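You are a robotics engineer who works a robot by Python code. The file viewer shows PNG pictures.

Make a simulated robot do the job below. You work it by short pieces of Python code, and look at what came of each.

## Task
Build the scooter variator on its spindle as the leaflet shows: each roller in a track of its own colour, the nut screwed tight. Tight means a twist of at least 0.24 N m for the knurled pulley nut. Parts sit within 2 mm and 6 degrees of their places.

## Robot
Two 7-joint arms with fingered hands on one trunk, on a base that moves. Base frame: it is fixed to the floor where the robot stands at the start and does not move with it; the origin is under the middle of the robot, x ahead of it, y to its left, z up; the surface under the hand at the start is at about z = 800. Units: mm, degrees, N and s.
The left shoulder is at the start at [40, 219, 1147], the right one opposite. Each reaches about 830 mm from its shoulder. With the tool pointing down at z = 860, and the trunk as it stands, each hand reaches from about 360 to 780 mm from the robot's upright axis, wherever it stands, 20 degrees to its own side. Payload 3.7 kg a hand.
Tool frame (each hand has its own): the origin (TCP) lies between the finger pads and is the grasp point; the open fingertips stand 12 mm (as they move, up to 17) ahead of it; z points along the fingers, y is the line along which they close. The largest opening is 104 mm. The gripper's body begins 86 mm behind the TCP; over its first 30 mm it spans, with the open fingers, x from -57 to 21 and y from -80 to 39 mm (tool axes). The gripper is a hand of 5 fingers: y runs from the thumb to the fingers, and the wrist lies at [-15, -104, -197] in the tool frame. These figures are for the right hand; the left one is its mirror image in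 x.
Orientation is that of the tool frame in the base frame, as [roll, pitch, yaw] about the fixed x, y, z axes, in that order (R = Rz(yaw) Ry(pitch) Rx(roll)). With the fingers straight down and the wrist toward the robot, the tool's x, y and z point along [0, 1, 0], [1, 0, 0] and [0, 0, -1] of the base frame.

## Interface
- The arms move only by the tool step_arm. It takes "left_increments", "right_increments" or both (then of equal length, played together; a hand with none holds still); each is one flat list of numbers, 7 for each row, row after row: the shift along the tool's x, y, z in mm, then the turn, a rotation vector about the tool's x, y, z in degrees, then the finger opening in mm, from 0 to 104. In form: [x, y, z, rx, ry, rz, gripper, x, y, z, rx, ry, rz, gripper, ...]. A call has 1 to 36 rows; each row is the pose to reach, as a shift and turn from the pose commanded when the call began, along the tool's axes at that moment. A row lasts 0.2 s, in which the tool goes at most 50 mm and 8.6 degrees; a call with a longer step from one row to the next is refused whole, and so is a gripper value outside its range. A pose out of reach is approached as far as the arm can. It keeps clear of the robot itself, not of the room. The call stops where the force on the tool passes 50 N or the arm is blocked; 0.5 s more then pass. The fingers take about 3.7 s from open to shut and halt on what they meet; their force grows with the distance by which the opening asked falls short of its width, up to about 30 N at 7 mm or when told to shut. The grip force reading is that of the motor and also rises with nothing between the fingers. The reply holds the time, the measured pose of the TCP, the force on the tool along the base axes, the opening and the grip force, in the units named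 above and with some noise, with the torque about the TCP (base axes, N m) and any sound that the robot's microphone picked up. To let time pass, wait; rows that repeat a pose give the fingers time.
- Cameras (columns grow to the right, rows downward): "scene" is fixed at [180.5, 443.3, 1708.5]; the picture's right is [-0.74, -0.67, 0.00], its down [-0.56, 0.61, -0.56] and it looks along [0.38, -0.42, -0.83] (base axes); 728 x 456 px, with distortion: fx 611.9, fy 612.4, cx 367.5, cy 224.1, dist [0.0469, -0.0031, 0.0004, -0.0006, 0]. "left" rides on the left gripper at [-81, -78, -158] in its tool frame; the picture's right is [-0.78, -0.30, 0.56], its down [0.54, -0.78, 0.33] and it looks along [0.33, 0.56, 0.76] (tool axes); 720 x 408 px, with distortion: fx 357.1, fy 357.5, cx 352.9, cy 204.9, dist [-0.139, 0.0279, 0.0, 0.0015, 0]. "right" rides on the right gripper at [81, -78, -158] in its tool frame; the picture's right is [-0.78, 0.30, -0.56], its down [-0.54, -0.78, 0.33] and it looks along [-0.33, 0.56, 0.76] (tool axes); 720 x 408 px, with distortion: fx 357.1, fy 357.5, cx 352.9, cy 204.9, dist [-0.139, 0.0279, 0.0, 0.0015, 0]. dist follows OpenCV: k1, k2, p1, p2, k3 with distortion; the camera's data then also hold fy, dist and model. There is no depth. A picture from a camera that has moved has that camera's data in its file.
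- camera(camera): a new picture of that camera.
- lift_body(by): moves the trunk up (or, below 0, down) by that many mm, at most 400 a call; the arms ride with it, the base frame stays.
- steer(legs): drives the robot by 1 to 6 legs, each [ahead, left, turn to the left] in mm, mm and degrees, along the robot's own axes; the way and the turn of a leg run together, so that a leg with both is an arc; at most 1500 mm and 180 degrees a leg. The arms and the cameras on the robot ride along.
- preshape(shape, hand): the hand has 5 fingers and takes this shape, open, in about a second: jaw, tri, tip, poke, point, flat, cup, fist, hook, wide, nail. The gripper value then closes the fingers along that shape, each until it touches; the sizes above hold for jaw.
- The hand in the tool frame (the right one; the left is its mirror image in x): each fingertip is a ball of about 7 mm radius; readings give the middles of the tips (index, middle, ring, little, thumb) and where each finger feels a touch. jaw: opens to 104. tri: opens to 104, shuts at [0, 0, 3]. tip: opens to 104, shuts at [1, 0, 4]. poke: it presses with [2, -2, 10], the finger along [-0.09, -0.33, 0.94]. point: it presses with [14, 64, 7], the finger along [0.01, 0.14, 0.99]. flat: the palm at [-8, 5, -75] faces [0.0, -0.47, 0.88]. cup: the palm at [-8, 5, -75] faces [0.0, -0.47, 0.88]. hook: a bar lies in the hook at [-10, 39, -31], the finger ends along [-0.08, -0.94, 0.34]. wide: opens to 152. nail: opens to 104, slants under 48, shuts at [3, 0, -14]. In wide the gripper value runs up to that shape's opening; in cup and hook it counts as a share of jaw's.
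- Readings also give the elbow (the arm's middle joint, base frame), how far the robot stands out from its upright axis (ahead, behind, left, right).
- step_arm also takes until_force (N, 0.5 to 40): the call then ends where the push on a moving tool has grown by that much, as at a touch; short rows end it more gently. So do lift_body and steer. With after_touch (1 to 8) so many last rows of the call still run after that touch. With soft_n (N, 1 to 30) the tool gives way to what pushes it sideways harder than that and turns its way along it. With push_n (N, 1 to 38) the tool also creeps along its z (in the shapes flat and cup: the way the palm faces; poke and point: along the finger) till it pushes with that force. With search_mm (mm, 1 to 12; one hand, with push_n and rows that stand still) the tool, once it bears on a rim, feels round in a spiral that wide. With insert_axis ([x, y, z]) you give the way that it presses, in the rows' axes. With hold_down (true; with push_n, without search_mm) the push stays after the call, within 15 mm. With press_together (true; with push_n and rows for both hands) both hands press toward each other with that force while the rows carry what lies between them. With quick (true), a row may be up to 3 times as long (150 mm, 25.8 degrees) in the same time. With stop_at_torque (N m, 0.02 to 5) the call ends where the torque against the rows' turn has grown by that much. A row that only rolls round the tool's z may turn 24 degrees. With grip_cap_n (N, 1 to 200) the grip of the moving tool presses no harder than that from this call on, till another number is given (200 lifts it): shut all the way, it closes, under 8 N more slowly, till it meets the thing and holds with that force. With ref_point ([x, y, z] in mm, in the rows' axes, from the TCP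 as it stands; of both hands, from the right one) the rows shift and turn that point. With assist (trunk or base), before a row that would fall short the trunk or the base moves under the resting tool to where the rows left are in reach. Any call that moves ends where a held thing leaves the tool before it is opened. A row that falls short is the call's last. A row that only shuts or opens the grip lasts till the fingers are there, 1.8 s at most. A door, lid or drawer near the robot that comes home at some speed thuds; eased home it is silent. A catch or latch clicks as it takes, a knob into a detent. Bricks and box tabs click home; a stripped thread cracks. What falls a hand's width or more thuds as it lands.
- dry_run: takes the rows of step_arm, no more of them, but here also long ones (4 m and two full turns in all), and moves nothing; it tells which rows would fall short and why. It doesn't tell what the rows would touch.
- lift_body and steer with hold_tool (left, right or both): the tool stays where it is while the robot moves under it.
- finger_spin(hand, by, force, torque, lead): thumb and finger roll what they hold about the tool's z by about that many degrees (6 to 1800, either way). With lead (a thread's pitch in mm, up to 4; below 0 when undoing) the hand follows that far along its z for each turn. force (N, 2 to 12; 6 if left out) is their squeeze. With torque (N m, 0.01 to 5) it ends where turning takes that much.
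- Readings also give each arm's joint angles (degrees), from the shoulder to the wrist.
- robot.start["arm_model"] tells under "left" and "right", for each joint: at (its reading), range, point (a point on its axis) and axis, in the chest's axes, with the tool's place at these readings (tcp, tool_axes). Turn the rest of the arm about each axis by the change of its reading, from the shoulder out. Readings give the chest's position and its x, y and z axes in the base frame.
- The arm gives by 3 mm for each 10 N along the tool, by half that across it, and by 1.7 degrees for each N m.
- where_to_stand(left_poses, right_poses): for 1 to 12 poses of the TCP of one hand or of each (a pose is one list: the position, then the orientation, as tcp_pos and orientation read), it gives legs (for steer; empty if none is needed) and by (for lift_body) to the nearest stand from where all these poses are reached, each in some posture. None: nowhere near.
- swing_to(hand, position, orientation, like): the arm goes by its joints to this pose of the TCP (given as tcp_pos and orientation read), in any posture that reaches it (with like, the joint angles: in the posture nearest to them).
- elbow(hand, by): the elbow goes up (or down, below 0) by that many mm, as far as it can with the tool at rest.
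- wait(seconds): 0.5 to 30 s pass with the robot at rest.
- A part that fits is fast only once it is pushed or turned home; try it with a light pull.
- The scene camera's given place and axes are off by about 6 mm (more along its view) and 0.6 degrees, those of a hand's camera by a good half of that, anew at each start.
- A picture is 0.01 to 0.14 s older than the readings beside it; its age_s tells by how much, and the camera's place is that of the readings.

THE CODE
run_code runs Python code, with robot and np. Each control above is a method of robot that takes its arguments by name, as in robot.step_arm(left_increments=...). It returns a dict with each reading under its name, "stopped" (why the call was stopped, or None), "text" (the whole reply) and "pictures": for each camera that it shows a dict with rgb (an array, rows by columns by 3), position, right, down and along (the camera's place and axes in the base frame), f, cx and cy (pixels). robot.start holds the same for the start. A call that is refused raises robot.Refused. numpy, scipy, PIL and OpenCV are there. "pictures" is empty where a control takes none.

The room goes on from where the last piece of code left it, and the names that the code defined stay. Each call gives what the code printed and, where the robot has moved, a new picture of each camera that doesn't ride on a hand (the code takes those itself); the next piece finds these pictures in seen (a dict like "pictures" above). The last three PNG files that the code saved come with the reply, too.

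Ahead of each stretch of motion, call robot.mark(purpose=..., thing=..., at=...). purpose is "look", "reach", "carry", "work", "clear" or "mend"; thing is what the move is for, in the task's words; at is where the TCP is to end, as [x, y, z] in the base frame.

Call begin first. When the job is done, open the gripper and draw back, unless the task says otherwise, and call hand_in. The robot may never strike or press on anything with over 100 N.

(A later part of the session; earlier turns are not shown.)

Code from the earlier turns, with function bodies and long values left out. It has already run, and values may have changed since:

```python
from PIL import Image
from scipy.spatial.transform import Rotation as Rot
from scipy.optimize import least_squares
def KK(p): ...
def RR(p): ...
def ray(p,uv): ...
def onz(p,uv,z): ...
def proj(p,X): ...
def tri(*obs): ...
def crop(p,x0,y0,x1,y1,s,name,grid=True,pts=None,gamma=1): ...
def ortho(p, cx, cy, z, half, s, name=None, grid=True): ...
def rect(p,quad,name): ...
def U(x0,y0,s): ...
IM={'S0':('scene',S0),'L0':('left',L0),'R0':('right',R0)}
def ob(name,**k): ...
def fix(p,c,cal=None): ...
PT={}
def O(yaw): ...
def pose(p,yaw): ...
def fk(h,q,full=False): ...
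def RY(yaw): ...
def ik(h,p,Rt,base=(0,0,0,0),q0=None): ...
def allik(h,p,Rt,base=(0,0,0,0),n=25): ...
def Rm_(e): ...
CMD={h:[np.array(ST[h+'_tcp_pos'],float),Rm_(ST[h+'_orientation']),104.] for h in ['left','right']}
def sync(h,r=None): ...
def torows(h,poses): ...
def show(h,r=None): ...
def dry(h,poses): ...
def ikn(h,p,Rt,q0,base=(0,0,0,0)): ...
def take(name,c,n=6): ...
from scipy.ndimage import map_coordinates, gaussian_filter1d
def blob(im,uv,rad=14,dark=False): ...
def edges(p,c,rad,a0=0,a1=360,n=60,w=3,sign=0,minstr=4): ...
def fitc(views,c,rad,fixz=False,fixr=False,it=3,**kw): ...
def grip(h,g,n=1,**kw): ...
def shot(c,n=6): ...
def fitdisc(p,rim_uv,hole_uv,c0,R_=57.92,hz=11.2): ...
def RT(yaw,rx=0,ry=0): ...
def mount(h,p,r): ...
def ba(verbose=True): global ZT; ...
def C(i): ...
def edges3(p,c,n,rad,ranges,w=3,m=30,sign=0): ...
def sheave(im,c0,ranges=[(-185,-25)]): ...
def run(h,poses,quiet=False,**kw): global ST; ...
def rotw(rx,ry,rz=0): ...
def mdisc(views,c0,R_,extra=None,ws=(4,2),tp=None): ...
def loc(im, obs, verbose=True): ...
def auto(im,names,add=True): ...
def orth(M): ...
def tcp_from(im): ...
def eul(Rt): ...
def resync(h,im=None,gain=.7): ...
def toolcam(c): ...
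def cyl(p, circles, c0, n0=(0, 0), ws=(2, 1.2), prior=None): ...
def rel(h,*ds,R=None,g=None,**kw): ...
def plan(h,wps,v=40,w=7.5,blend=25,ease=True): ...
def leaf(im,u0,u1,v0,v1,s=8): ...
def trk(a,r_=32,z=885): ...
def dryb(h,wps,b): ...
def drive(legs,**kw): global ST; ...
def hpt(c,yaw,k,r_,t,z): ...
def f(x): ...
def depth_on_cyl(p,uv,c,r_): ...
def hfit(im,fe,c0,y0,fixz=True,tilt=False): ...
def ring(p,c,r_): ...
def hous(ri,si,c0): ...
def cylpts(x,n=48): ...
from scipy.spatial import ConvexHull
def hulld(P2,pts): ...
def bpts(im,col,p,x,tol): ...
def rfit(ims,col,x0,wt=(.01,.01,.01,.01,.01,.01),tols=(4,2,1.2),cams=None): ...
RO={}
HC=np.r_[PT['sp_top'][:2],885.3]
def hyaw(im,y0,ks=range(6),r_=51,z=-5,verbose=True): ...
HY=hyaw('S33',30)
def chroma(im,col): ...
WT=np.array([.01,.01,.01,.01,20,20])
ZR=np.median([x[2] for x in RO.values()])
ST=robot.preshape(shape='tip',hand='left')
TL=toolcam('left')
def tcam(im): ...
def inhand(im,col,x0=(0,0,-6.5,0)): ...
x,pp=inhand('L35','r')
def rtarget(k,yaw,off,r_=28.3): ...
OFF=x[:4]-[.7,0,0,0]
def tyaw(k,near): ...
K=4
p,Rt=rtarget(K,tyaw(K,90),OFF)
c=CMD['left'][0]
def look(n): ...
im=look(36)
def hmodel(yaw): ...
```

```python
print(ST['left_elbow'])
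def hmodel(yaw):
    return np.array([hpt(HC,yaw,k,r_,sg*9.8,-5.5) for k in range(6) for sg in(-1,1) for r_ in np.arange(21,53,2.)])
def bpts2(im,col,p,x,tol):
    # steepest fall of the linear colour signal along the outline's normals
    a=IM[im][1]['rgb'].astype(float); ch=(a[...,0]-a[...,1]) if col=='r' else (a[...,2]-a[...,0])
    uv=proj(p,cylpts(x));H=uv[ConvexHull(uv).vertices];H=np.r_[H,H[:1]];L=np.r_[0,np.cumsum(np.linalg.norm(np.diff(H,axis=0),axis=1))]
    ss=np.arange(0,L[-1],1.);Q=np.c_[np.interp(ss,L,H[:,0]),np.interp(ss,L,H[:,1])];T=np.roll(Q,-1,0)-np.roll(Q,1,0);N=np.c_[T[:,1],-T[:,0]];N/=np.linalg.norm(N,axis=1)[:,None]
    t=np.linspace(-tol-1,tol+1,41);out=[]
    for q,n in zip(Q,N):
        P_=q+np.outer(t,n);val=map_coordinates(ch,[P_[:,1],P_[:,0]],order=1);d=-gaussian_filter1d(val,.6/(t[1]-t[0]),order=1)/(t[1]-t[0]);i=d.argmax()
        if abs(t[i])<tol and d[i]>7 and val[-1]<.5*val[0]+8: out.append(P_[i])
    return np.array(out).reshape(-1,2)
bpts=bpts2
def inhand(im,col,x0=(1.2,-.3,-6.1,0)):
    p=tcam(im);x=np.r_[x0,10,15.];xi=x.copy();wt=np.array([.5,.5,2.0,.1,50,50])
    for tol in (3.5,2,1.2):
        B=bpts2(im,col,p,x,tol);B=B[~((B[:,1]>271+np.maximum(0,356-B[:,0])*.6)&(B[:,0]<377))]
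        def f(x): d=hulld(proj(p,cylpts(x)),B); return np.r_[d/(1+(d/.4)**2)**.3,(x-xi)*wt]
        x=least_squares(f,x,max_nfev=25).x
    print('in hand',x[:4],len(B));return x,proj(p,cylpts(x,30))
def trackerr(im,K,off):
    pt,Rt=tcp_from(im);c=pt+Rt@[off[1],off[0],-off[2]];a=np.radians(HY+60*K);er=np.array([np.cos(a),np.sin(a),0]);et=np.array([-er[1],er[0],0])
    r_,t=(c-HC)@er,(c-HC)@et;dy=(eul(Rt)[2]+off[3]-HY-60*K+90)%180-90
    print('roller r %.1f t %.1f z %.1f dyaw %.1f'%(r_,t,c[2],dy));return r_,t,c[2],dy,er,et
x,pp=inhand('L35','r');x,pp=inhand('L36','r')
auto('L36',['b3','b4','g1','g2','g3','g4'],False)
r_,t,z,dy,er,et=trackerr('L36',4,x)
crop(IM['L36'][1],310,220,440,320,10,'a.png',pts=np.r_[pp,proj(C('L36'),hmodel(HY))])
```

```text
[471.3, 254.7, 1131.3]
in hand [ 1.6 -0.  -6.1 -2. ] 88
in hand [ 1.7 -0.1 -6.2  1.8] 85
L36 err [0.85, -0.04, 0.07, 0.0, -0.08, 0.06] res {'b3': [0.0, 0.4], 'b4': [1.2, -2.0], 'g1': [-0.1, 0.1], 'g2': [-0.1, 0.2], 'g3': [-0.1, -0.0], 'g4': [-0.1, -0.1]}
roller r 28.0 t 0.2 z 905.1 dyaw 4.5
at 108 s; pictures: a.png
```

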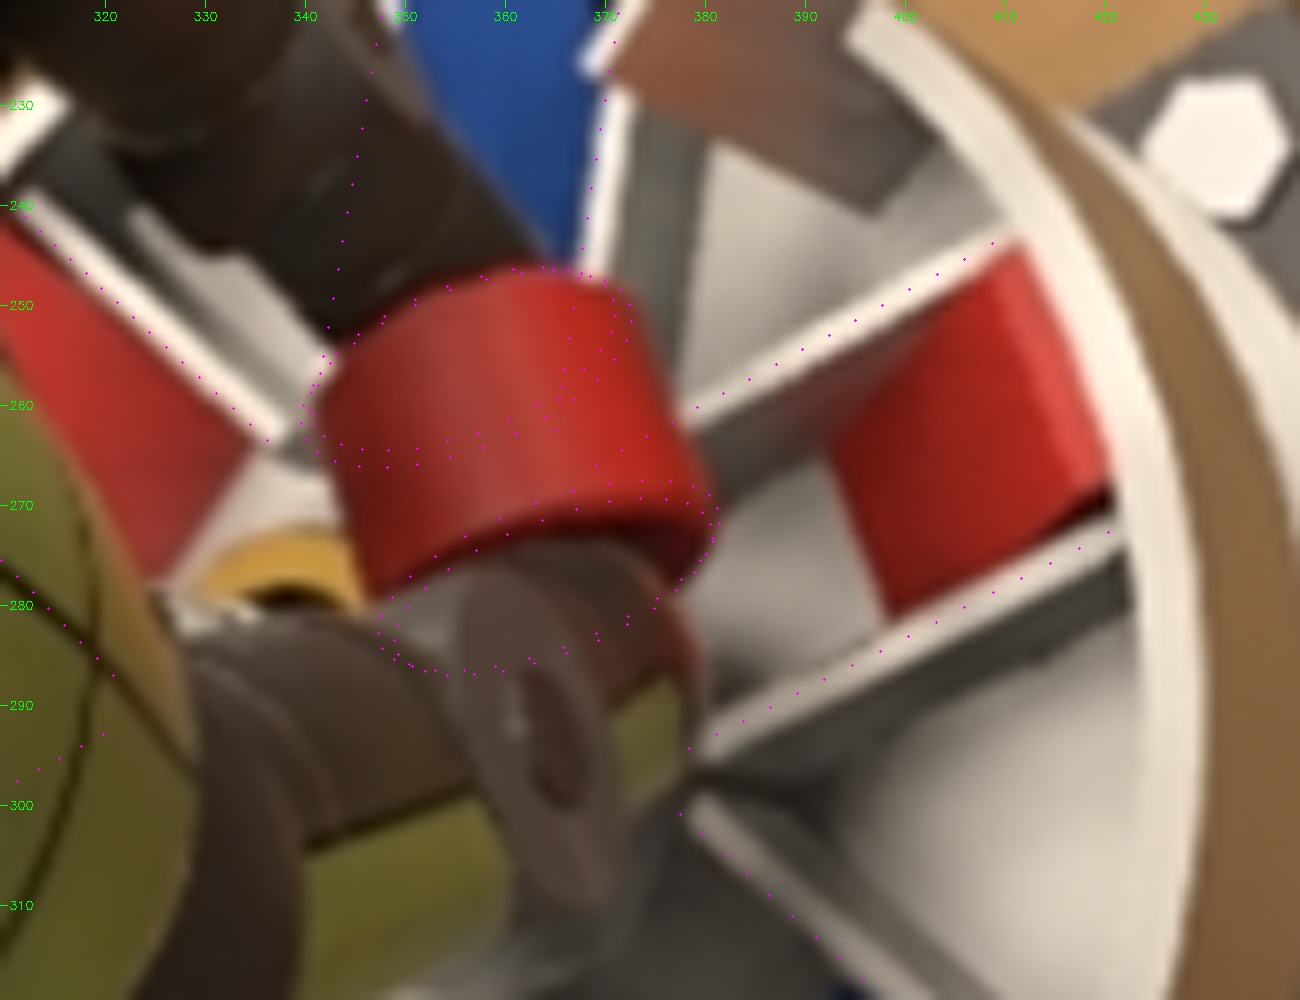

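```python
def lower(r_,t,z,dy,er,et,rt=28.5,zt=883.3):
    d=(rt-r_)*er-t*et;Rn=rotw(0,0,-dy)@CMD['left'][1]
    run('left',rel('left',d+[0,0,-7],d+[0,0,zt-z],R=Rn,v=3.8,blend=0,ease=False),until_force=2.5)
lower(r_,t,z,2.7,er,et)
def look(n,names=['b2','b3','g1','g2','g3','g4']):
    im='L%d'%n;take(im,'left');auto(im,names,False);return im
im=look(37,['b3','g1','g2','g3','g4']);x,pp=inhand(im,'r');trackerr(im,4,x)
crop(IM[im][1],300,200,440,330,9,'a.png',pts=proj(C(im),hmodel(HY)))
```

```text
t 109.3 stopped: None
  left pos [503.3, -44.3, 890.4] ori [-180.0, -0.1, 89.0] F [-0.9, -1.2, 0.1] T [0.02, 0.0, 0.02] w 11.3 gf 8.3
  tips [[-1.2, 10.7, 3.2], [7.9, -2.9, -58.7], [24.4, -3.6, -66.4], [37.5, -5.1, -70.9], [-1.1, -13.6, 3.1]] q [85.6, 10.5, -98.0, 117.2, 46.6, -95.3, 106.7]
  > left_touch: [[-1.0, 7.3, 4.1], -, -, -, [-1.4, -8.3, 3.5]]
  > left joints allow a turn about the tool's z of: [250.0, -80.0]
L37 err [-0.05, 0.18, -1.14, -0.0, -0.04, 0.01] res {'b3': [-0.0, 0.1], 'g1': [-0.1, 0.0], 'g2': [0.0, 0.0], 'g3': [0.0, 0.0], 'g4': [0.1, -0.2]}
in hand [ 1.6 -0.6 -6.2 -2. ] 62
roller r 28.9 t -0.5 z 883.4 dyaw -2.3
at 109 s; pictures: scene, a.png
```

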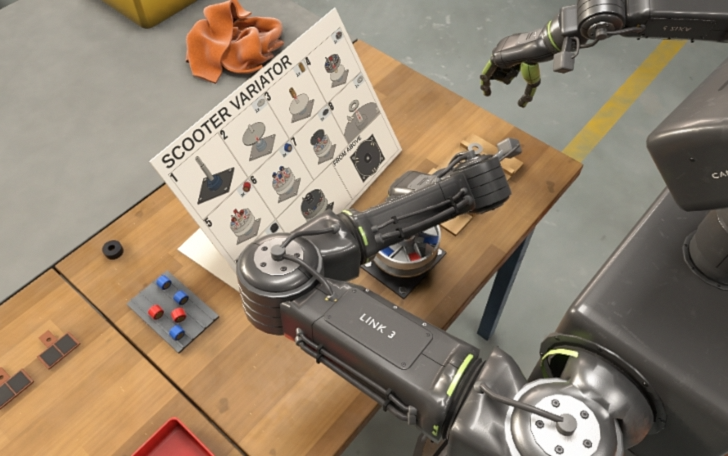

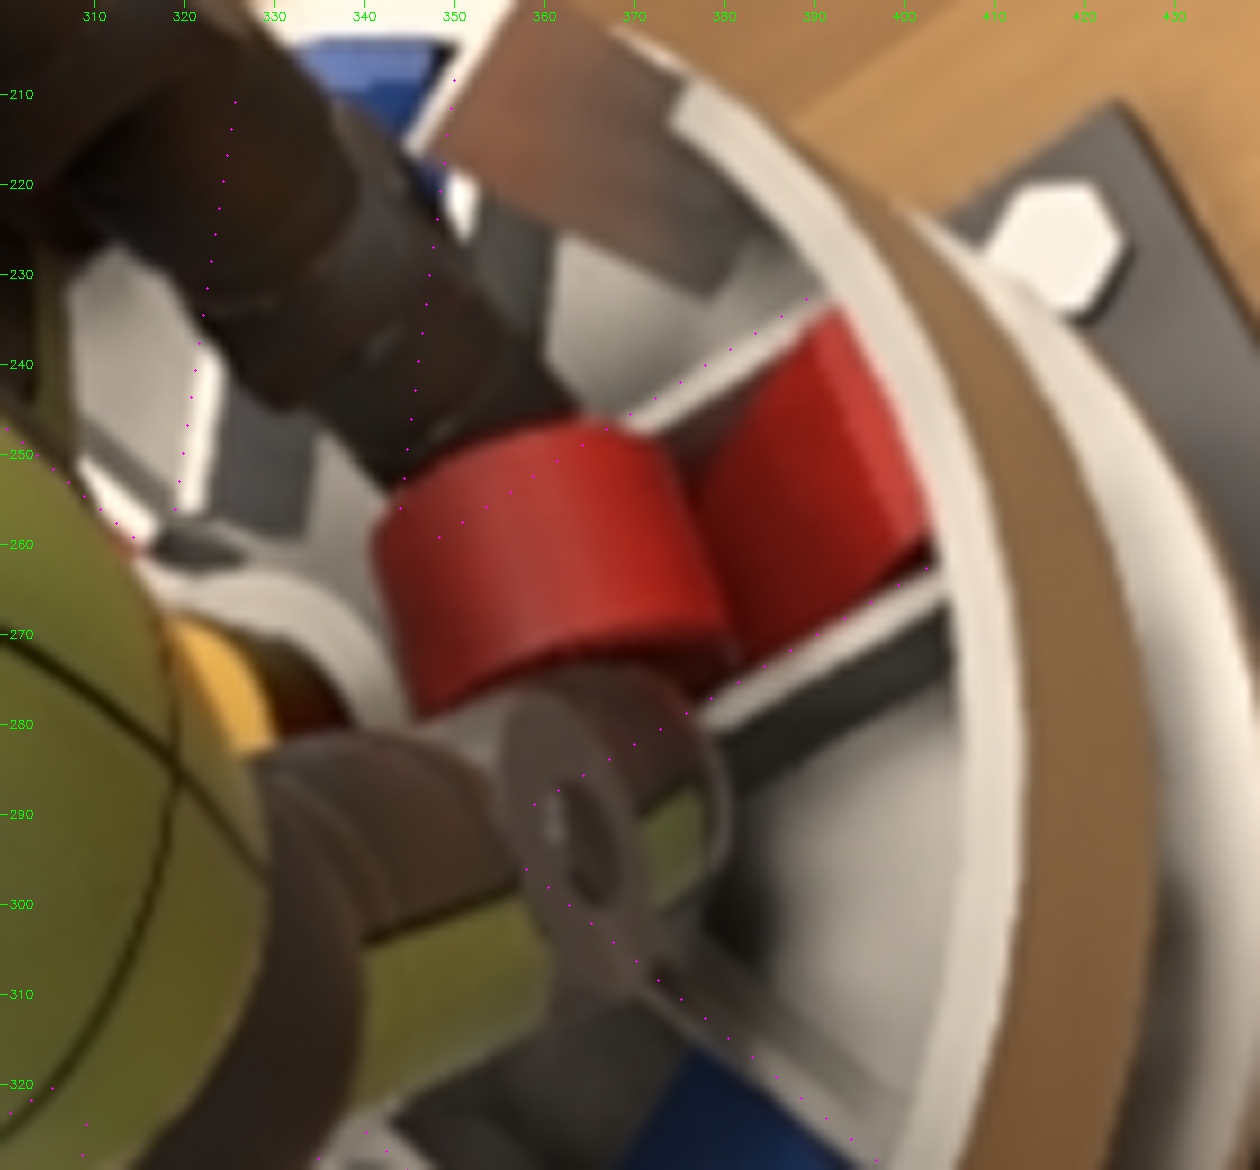

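```python
def cont(h,poses,wps,**kw):
    CMD['tmp']=[np.array(poses[-1][0]),poses[-1][1],poses[-1][2]];o=plan('tmp',wps,**kw);CMD.pop('tmp');return poses+o
def release():
    p=CMD['left'][0]
    robot.mark(purpose='clear',thing='roller',at=[float(p[0]),float(p[1]),945])
    grip('left',21,quiet=True)
def goroller(nm,Rt,g=27):
    x=RO[nm];p=CMD['left'][0].copy();tg=np.r_[x[:2],842]-1.6*Rt[:,1]
    robot.mark(purpose='reach',thing=('red' if nm[0]=='r' else 'blue')+' roller',at=[float(tg[0]),float(tg[1]),821])
    run('left',plan('left',[(np.r_[p[:2],952],None,None),([575,130,945],Rot.concatenate([Rot.from_matrix(CMD['left'][1]),Rot.from_matrix(Rt)]).mean().as_matrix(),None),(tg+[-8,-4,40],Rt,g),(tg,Rt,g)],v=40,w=8,blend=26))
def seeroller(n,nm):
    im='L%d'%n;take(im,'left');take('S%d'%n,'scene')
    x=rfit([im],nm[0],np.r_[RO[nm][:2],815.2,RO[nm][3:]],wt=WT+[0,0,20,.1,0,0],tols=(6,3,1.5));pt,Rt=tcp_from(im)
    d=x[:3]-pt;print('roller in tool',Rt.T@d,'tcp',pt,CMD['left'][0])
    a1=crop(IM[im][1],290,190,450,340,6,None,pts=proj(C(im),cylpts(x,24)));a2=crop(IM['S%d'%n][1],358,192,448,282,10,None)
    Image.fromarray(np.hstack([a1,a2])).save('a.png');return x,d
release();goroller('r2',RY(80),25)
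x,d=seeroller(38,'r2');HY=hyaw('S38',HY)
```

```text
t 114.0 stopped: None
  left pos [701.9, 313.8, 840.2] ori [-179.8, 0.0, 80.2] F [0.6, 0.7, -0.2] T [0.01, 0.03, -0.02] w 23.1 gf 0.1
  tips [[0.5, 19.3, 3.8], [8.8, -3.6, -46.9], [24.7, -7.0, -55.3], [36.9, -7.7, -61.9], [-0.1, -20.7, 2.9]] q [80.7, 55.9, -95.7, 85.1, 67.9, -42.5, 29.8]
  > left joints allow a turn about the tool's z of: [80.0, -130.0]
roller r [700.6, 311.7, 815.2, -16.3, 10.0, 15.0] mad 0.12 [97]
roller in tool [-1.1  1.6 26.1] tcp [699.2 313.1 841.3] [700.  312.1 842. ]
hyaw S38 {0: (26.9, 18.4), 1: (27.8, 19.0), 2: (27.0, 17.0), 3: (26.3, 20.4), 4: (25.7, 17.6), 5: (26.3, 20.0)} 26.666666666666668
at 114 s; pictures: scene, a.png
```

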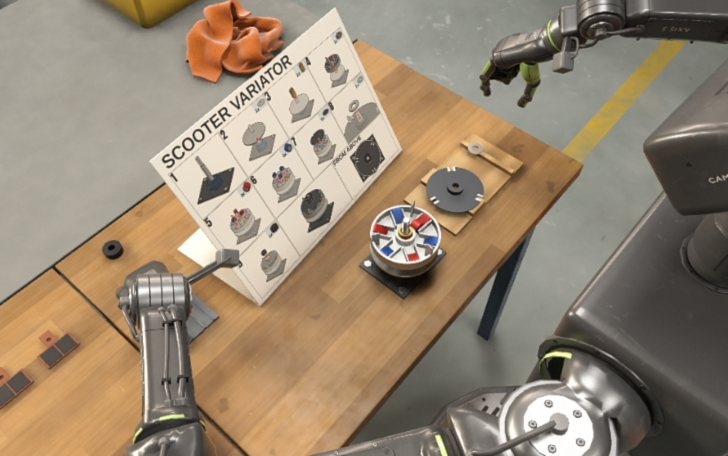

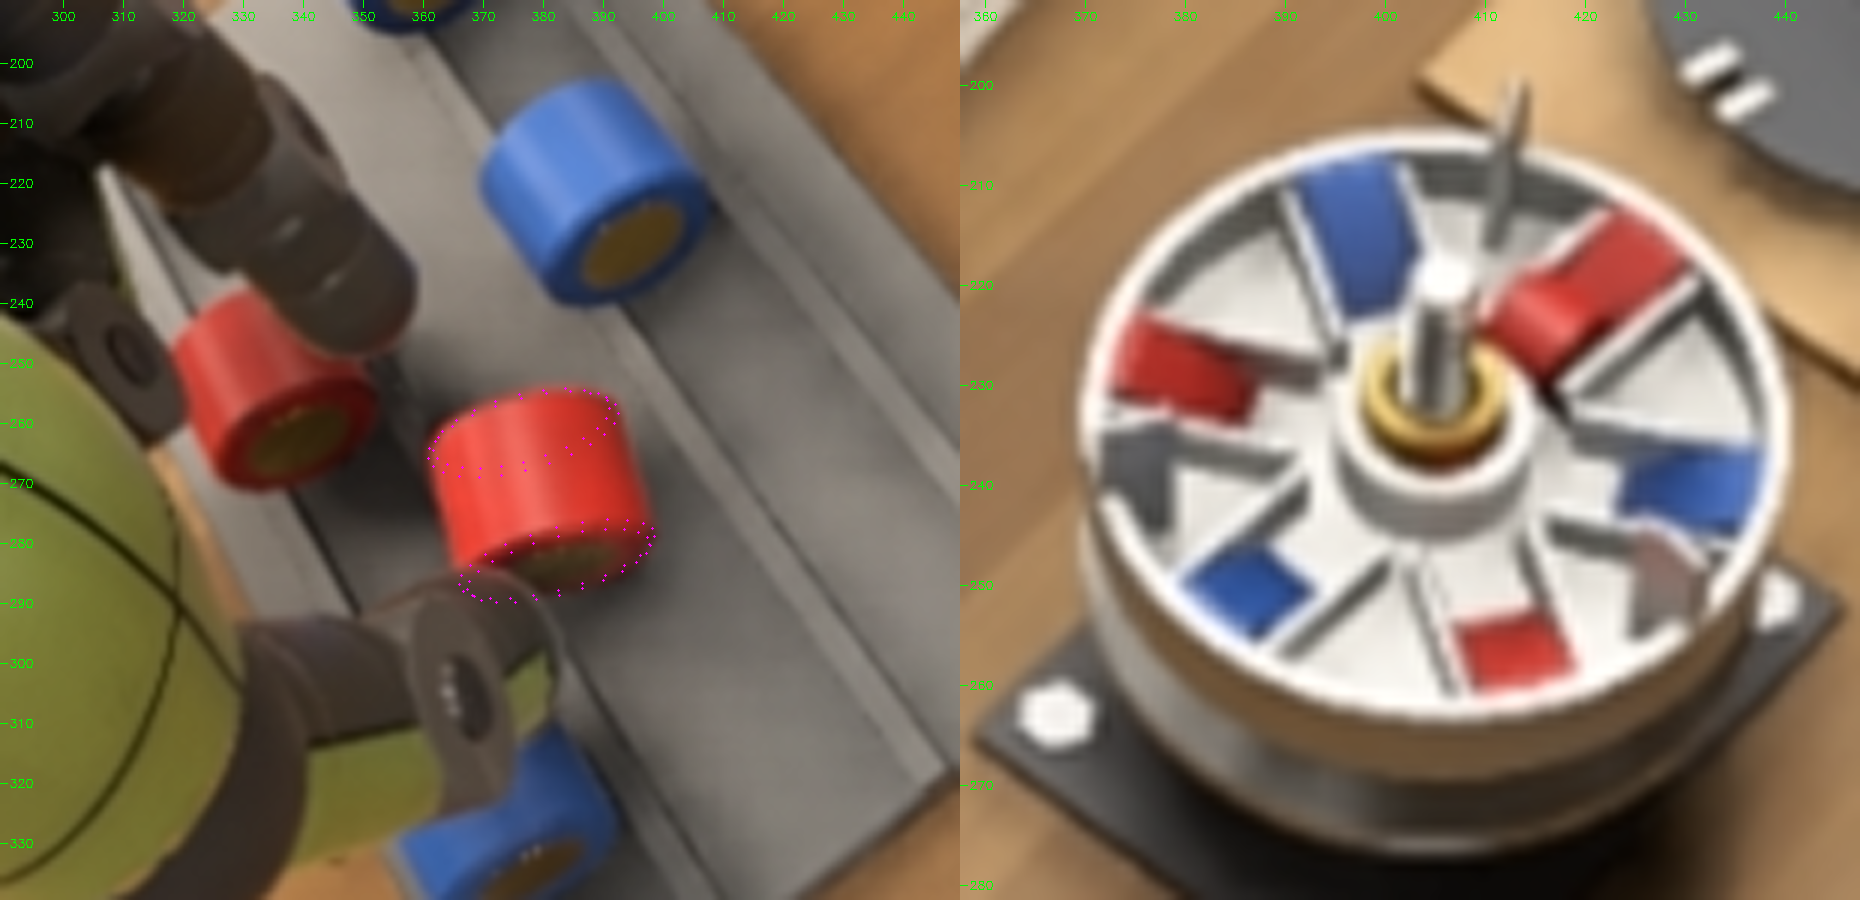

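```python
def inhand(im,col,x0=(1.2,-.3,-6.1,0)):
    p=tcam(im);x=np.r_[x0,10,15.];xi=x.copy();wt=np.array([.5,.5,2.0,.1,50,50]);g=IM[im][1]['rgb'].astype(float)[...,0 if col=='r' else 2]
    def front(x,d=0):
        a=np.radians(x[3]);ax=np.array([np.cos(a),np.sin(a),0]);e1=np.array([-ax[1],ax[0],0]);t=np.radians(np.linspace(55,185,24))
        return x[:3]+(d-7.2)*ax+9.8*(np.outer(np.cos(t),e1)+np.outer(np.sin(t),[0,0,1]))
    for tol in (3.5,2,1.2):
        B=bpts2(im,col,p,x,tol);fr=proj(p,front(x));B=B[B[:,1]<np.interp(B[:,0],fr[:,0],fr[:,1])-3]
        Fp=[]
        for q in fr:
            t=np.linspace(-tol-1,tol+1,41);val=map_coordinates(g,[q[1]+t,np.full(41,q[0])],order=1);d=-gaussian_filter1d(val,.6/(t[1]-t[0]),order=1)/(t[1]-t[0]);i=d.argmax()
            if abs(t[i])<tol and d[i]>5:Fp.append([q[0],q[1]+t[i]])
        Fp=np.array(Fp).reshape(-1,2)
        def f(x):
            fr=proj(p,front(x));e=Fp[:,1]-np.interp(Fp[:,0],fr[:,0],fr[:,1]);d=np.r_[hulld(proj(p,cylpts(x)),B),e]; return np.r_[d/(1+(d/.4)**2)**.25,(x-xi)*wt]
        x=least_squares(f,x,max_nfev=25).x
    print('in hand',x[:4],len(B),len(Fp));return x,proj(p,cylpts(x,30))
for i in ['L35','L36','L37']: inhand(i,'r')
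def pickroller(n,nm,d,dz=6.0,dyaw=0):
    Rt=CMD['left'][1];sh=d-1.6*Rt[:,1]+.2*Rt[:,0]-3.5*Rt[:,2]+[0,0,dz-3.5]
    run('left',rel('left',sh*[1,1,.3],sh,R=rotw(0,0,dyaw)@Rt,v=4.5,blend=0,ease=False),until_force=3,quiet=True)
    if ST['stopped']: show('left');return None
    grip('left',0,2,grip_cap_n=8)
    im='L%d'%n;take(im,'left');x,pp=inhand(im,nm[0]);crop(IM[im][1],300,215,420,325,8,'a.png',pts=pp);return x
OFF=pickroller(39,'r2',d,dyaw=-1.5)
```

```text
in hand [ 1.8  0.1 -6.1 -4.9] 77 23
in hand [ 2.  -0.2 -6.3 -4.8] 73 22
in hand [ 1.6 -0.5 -6.3 -1.3] 63 18
t 117.0 stopped: None
  left pos [701.2, 313.2, 822.2] ori [-179.6, 0.0, 78.6] F [0.2, 0.0, 0.4] T [-0.03, -0.01, 0.04] w 11.8 gf 8.3
  tips [[-1.9, 11.2, 3.7], [8.6, -2.6, -53.7], [23.6, -6.8, -61.8], [35.4, -7.0, -66.3], [0.1, -15.1, 3.5]] q [79.5, 55.0, -97.5, 83.3, 68.7, -39.2, 27.9]
  > left_mean force: [0.09, 0.03, 0.23]
  > left_touch: [[-0.3, 6.5, 4.0], -, -, -, [-1.1, -9.0, 3.6]]
  > right_mean force: [-0.06, -0.11, -0.15]
  > left joints allow a turn about the tool's z of: [70.0, -130.0]
in hand [ 0.6  0.  -6.3 -7.4] 78 23
at 117 s; pictures: scene, a.png
```

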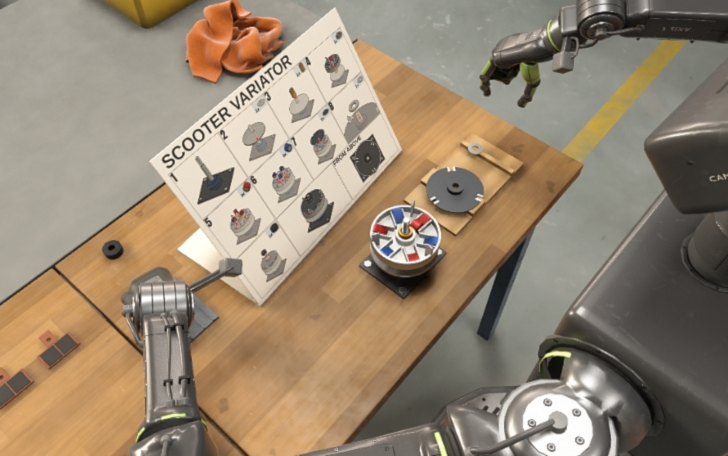

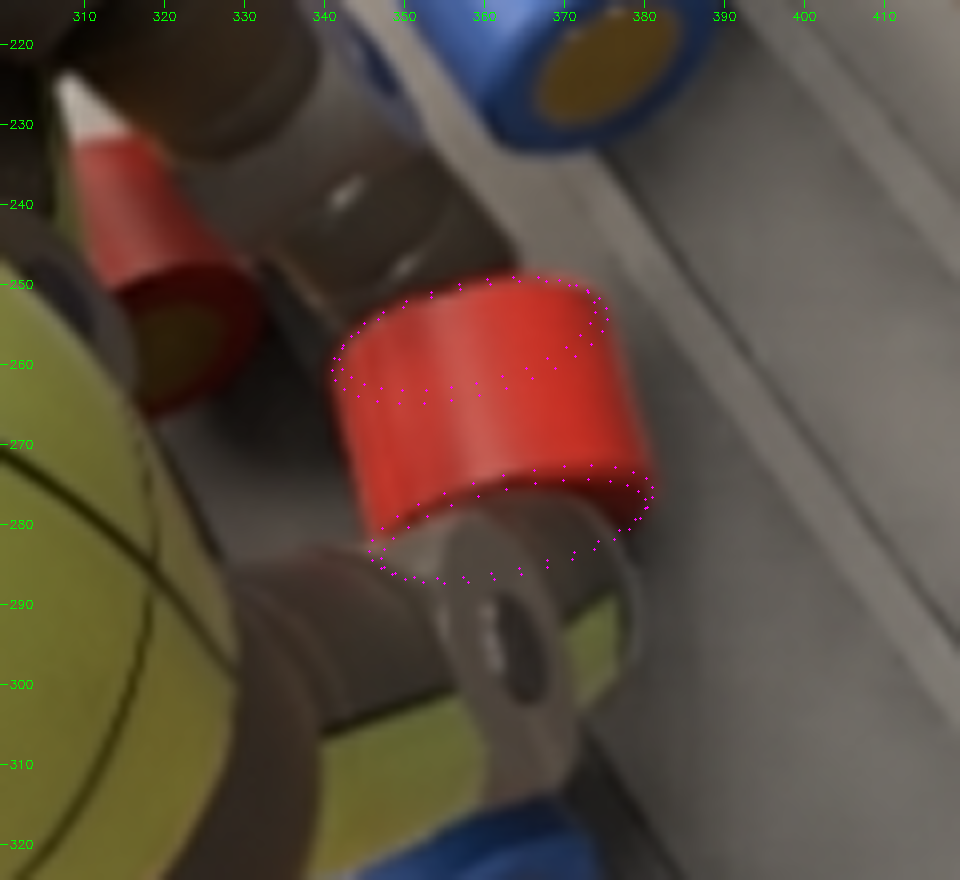

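```python
OFF[3]=-5
def carry(K,near,col,r_=28):
    p,Rt=rtarget(K,tyaw(K,near),OFF,r_);c=CMD['left'][0].copy();R0_=CMD['left'][1]
    from scipy.spatial.transform import Slerp
    sl=Slerp([0,1],Rot.from_matrix([R0_,Rt]))
    robot.mark(purpose='carry',thing=col+' roller',at=[float(p[0]),float(p[1]),890])
    ps=plan('left',[(c+[-3,0,45],None,None),([570,125,954],sl(.58).as_matrix(),None),([p[0],p[1],954],Rt,None),([p[0],p[1],913],Rt,None)],v=38,w=8,blend=22)
    t=robot.dry_run(left_increments=torows('left',ps))['text']
    if 'every row' not in t: print(t);return False
    run('left',ps);return True
def hover(n,K,col,names):
    im=look(n,names);x,pp=inhand(im,col);hyaw(im,HY);x[3]=OFF[3];e=trackerr(im,K,x)
    crop(IM[im][1],0,0,720,408,1.5,'b.png',False)
    crop(IM[im][1],280,170,490,390,6,'a.png',pts=np.r_[pp,proj(C(im),hmodel(HY))]);return e
if carry(0,30,'red',27.7): e=hover(40,0,'r',['b2','b3','g1','g2','g3','g4'])
```

```text
t 120.4 stopped: None
  left pos [532.7, -2.1, 913.5] ori [-179.9, -0.1, 31.6] F [0.3, -0.8, -0.2] T [0.02, -0.01, 0.0] w 9.4 gf 7.9
  tips [[-0.8, 12.3, 3.5], [9.5, -1.4, -58.4], [25.3, -5.4, -64.2], [37.1, -6.3, -70.5], [-0.7, -13.1, 3.1]] q [88.1, 34.4, -94.5, 115.5, 68.8, -52.2, 29.4]
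  > left_touch: [[0.4, 7.1, 3.9], -, -, -, [-1.1, -8.4, 2.6]]
  > left joints allow a turn about the tool's z of: [190.0, -140.0]
L40 err [0.07, 0.62, 2.07, 0.08, -0.04, -0.13] res {'b2': [-0.8, -0.2], 'b3': [0.9, -0.3], 'g1': [-0.2, 0.2], 'g2': [-0.1, 0.2], 'g3': [1.1, 1.3], 'g4': [-0.1, -0.3]}
in hand [ 1.4 -0.3 -6.3 -3.8] 72 19
hyaw L40 {0: (13.2, 9.0), 1: (26.8, 19.4), 2: (28.0, 18.6), 3: (27.9, 18.4), 4: (26.2, 18.6), 5: (25.2, 18.6)} 26.82
roller r 31.3 t -0.7 z 904.7 dyaw -0.2
at 120 s; pictures: scene, b.png, a.png
```

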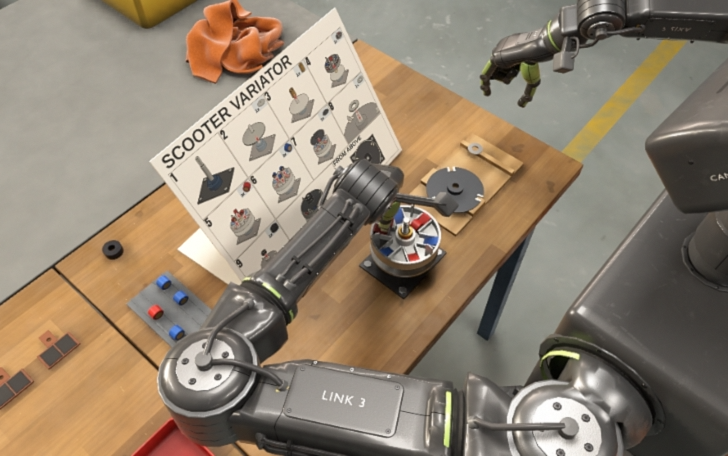

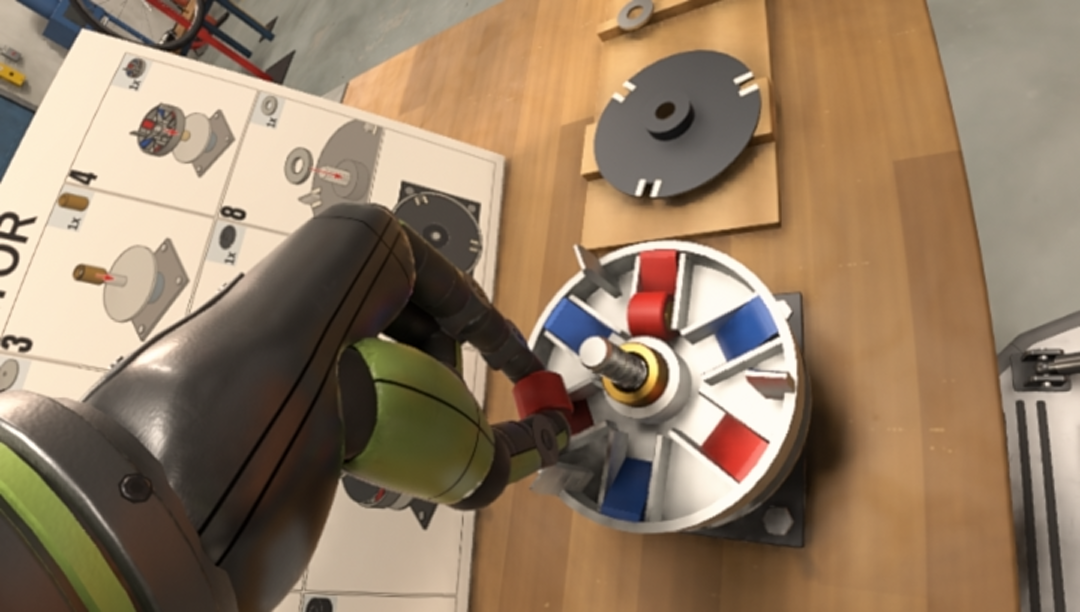

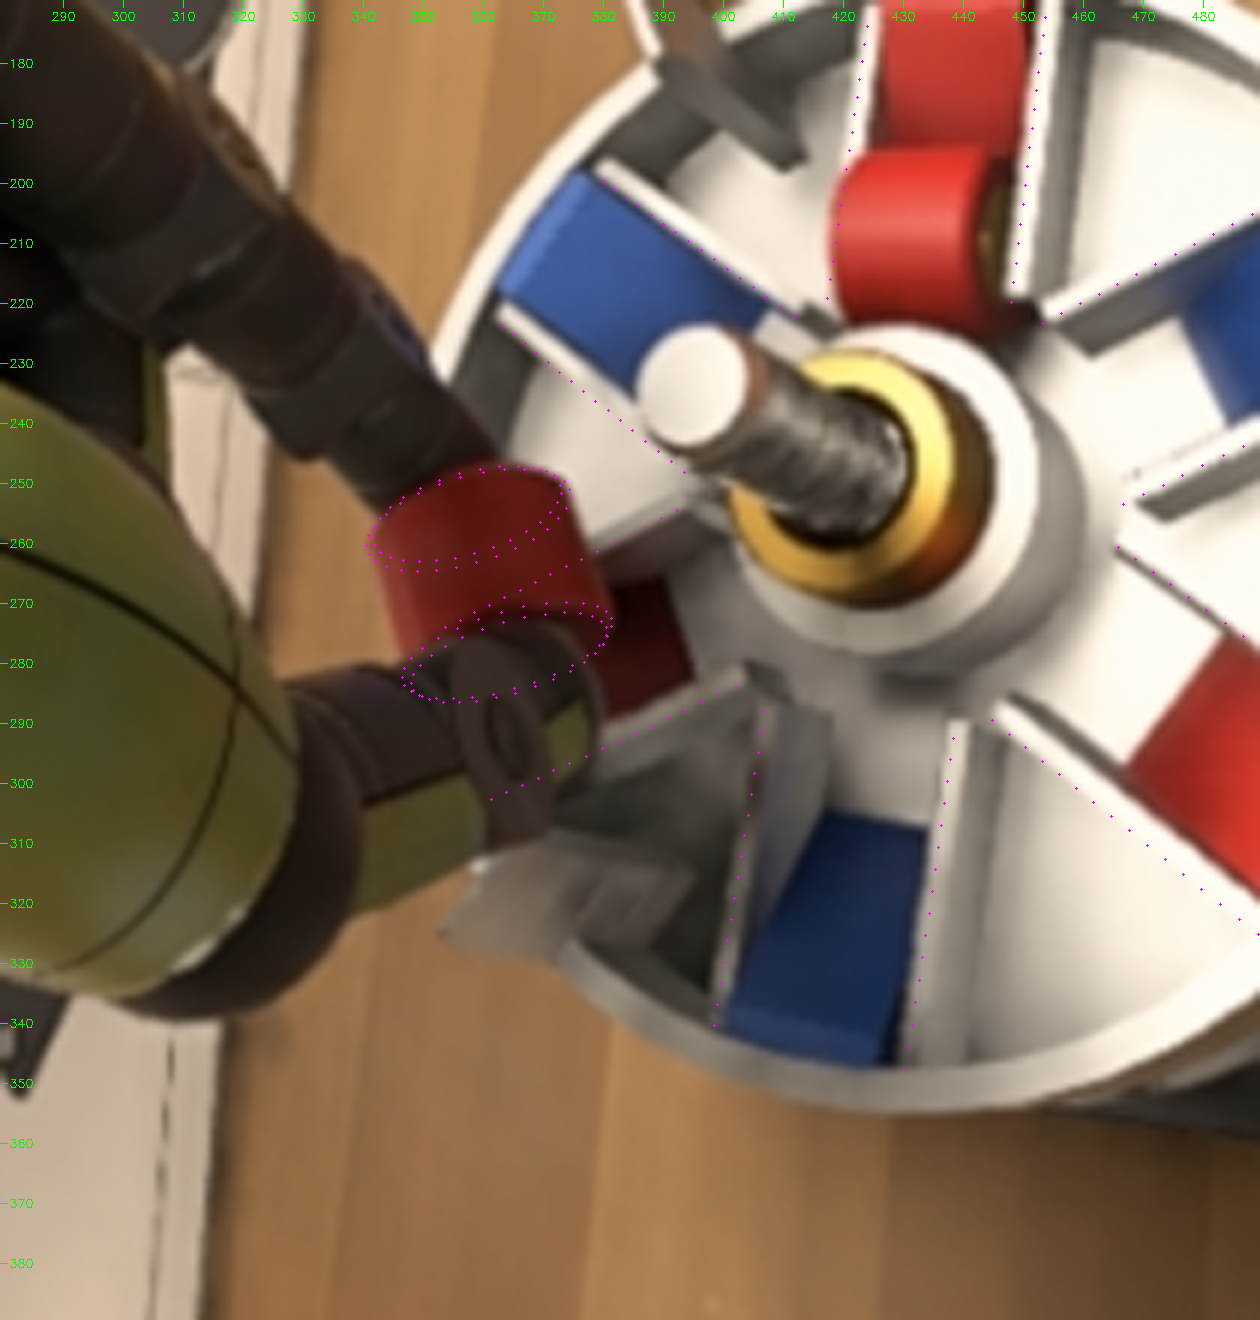

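```python
def locm(im,extra={},names=['g1','g2','g3','g4']):
    o=dict(extra);H_,W_=IM[im][1]['rgb'].shape[:2]
    for n in names:
        uv=proj(C(im),PT[n]); sc=IM[im][1]['f']/np.linalg.norm(PT[n]-C(im)['position'])
        if not(8<uv[0]<W_-8 and 8<uv[1]<H_-8): continue
        b=blob(im,uv,int((10 if n[0]=='b' else 7)*sc)+1)
        if np.linalg.norm(b-uv)<3.5: o[n]=b
    loc(im,o)
w=U(280,170,6)
locm('L40',{'sp_top':w(692,385),'plate':U(0,0,1.5)(665,110)},['g1','g2','g4'])
x,pp=inhand('L40','r');x[3]+=2;e=trackerr('L40',0,x)
lower(*e,rt=27.8)
im=look(41,['g1','g2','g4']);x,pp=inhand(im,'r');trackerr(im,0,x)
crop(IM[im][1],280,170,490,390,6,'a.png',pts=proj(C(im),hmodel(HY)))
```

```text
L40 err [-0.04, 1.76, -0.24, 0.05, 0.03, 0.0] res {'sp_top': [0.0, 0.2], 'plate': [0.1, 0.3], 'g1': [-0.1, -0.1], 'g2': [-0.0, -0.1], 'g4': [-0.1, -0.2]}
in hand [ 1.4 -0.3 -6.3 -3.8] 72 19
roller r 31.1 t 1.3 z 906.3 dyaw 3.2
t 122.2 stopped: None
  left pos [528.7, -4.0, 889.0] ori [-179.8, 0.0, 28.7] F [0.3, 0.4, 0.1] T [0.0, 0.01, -0.01] w 9.4 gf 7.9
  tips [[-0.8, 12.3, 3.5], [9.5, -1.4, -58.4], [25.3, -5.4, -64.2], [37.1, -6.3, -70.5], [0.1, -13.2, 2.6]] q [85.3, 33.9, -95.7, 114.5, 67.4, -49.9, 26.2]
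  > left_touch: [[-0.1, 6.8, 4.9], -, -, -, [-1.5, -7.3, 2.6]]
  > left joints allow a turn about the tool's z of: [180.0, -170.0]
L41 err [-0.27, 1.18, 0.2, 0.08, 0.02, -0.02] res {'g1': [-0.0, 0.0], 'g2': [-0.1, 0.2], 'g4': [0.1, -0.1]}
in hand [ 1.2 -0.4 -6.1 -5.7] 37 12
roller r 25.7 t -0.3 z 883.4 dyaw -3.7
at 122 s; pictures: scene, a.png
```

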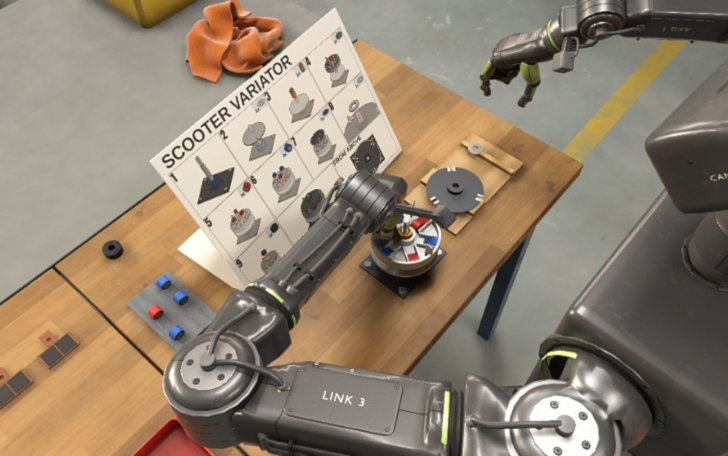

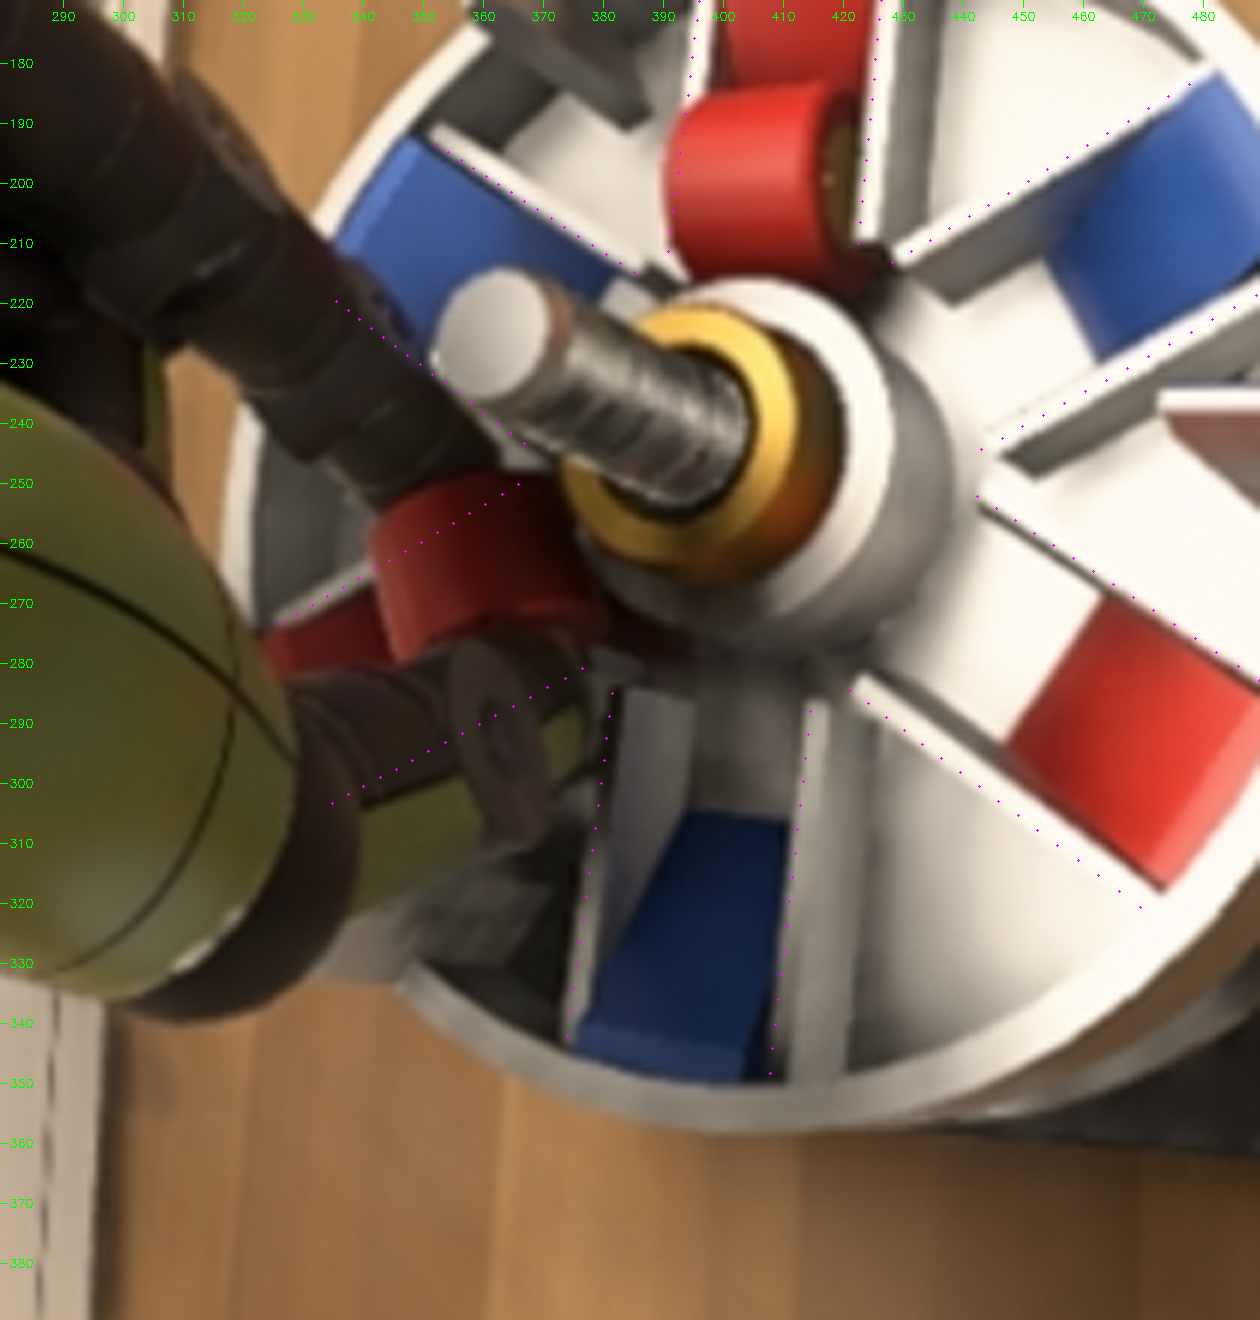

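```python
for nm in ['r3','b2']: rfit(['L38'],nm[0],np.r_[RO[nm][:2],815.2,RO[nm][3:]],wt=WT+[0,0,20,.1,0,0],tols=(5,3,1.5))
RO['r3'][3]=2
release();goroller('r3',RY(92),27)
x,d=seeroller(42,'r3');HY=hyaw('S42',HY)
```

```text
roller r [732.1, 331.9, 815.2, -4.0, 10.0, 15.0] mad 0.22 [87]
roller b [722.9, 289.3, 815.2, 3.0, 10.0, 15.0] mad 0.26 [117]
t 126.7 stopped: None
  left pos [733.6, 335.2, 841.0] ori [179.8, -0.2, 92.1] F [-0.6, 0.2, 0.3] T [0.0, 0.01, 0.0] w 23.0 gf 0.0
  tips [[0.6, 20.1, 5.9], [9.5, -3.5, -47.1], [25.3, -7.5, -55.7], [36.1, -8.2, -61.8], [-0.2, -21.7, 3.3]] q [81.7, 51.3, -97.0, 77.1, 63.6, -44.7, 41.0]
  > left joints allow a turn about the tool's z of: [70.0, -100.0]
roller r [731.9, 333.6, 815.2, 0.4, 10.0, 15.0] mad 0.15 [101]
roller in tool [-2.1  0.7 25.9] tcp [731.1 335.6 841.1] [732.3 332.5 842. ]
hyaw S42 {0: (29.1, 18.4), 1: (30.3, 18.8), 2: (28.6, 17.4), 3: (27.3, 20.4), 4: (27.0, 17.4), 5: (28.0, 19.8)} 28.383333333333336
at 127 s; pictures: scene, a.png
```

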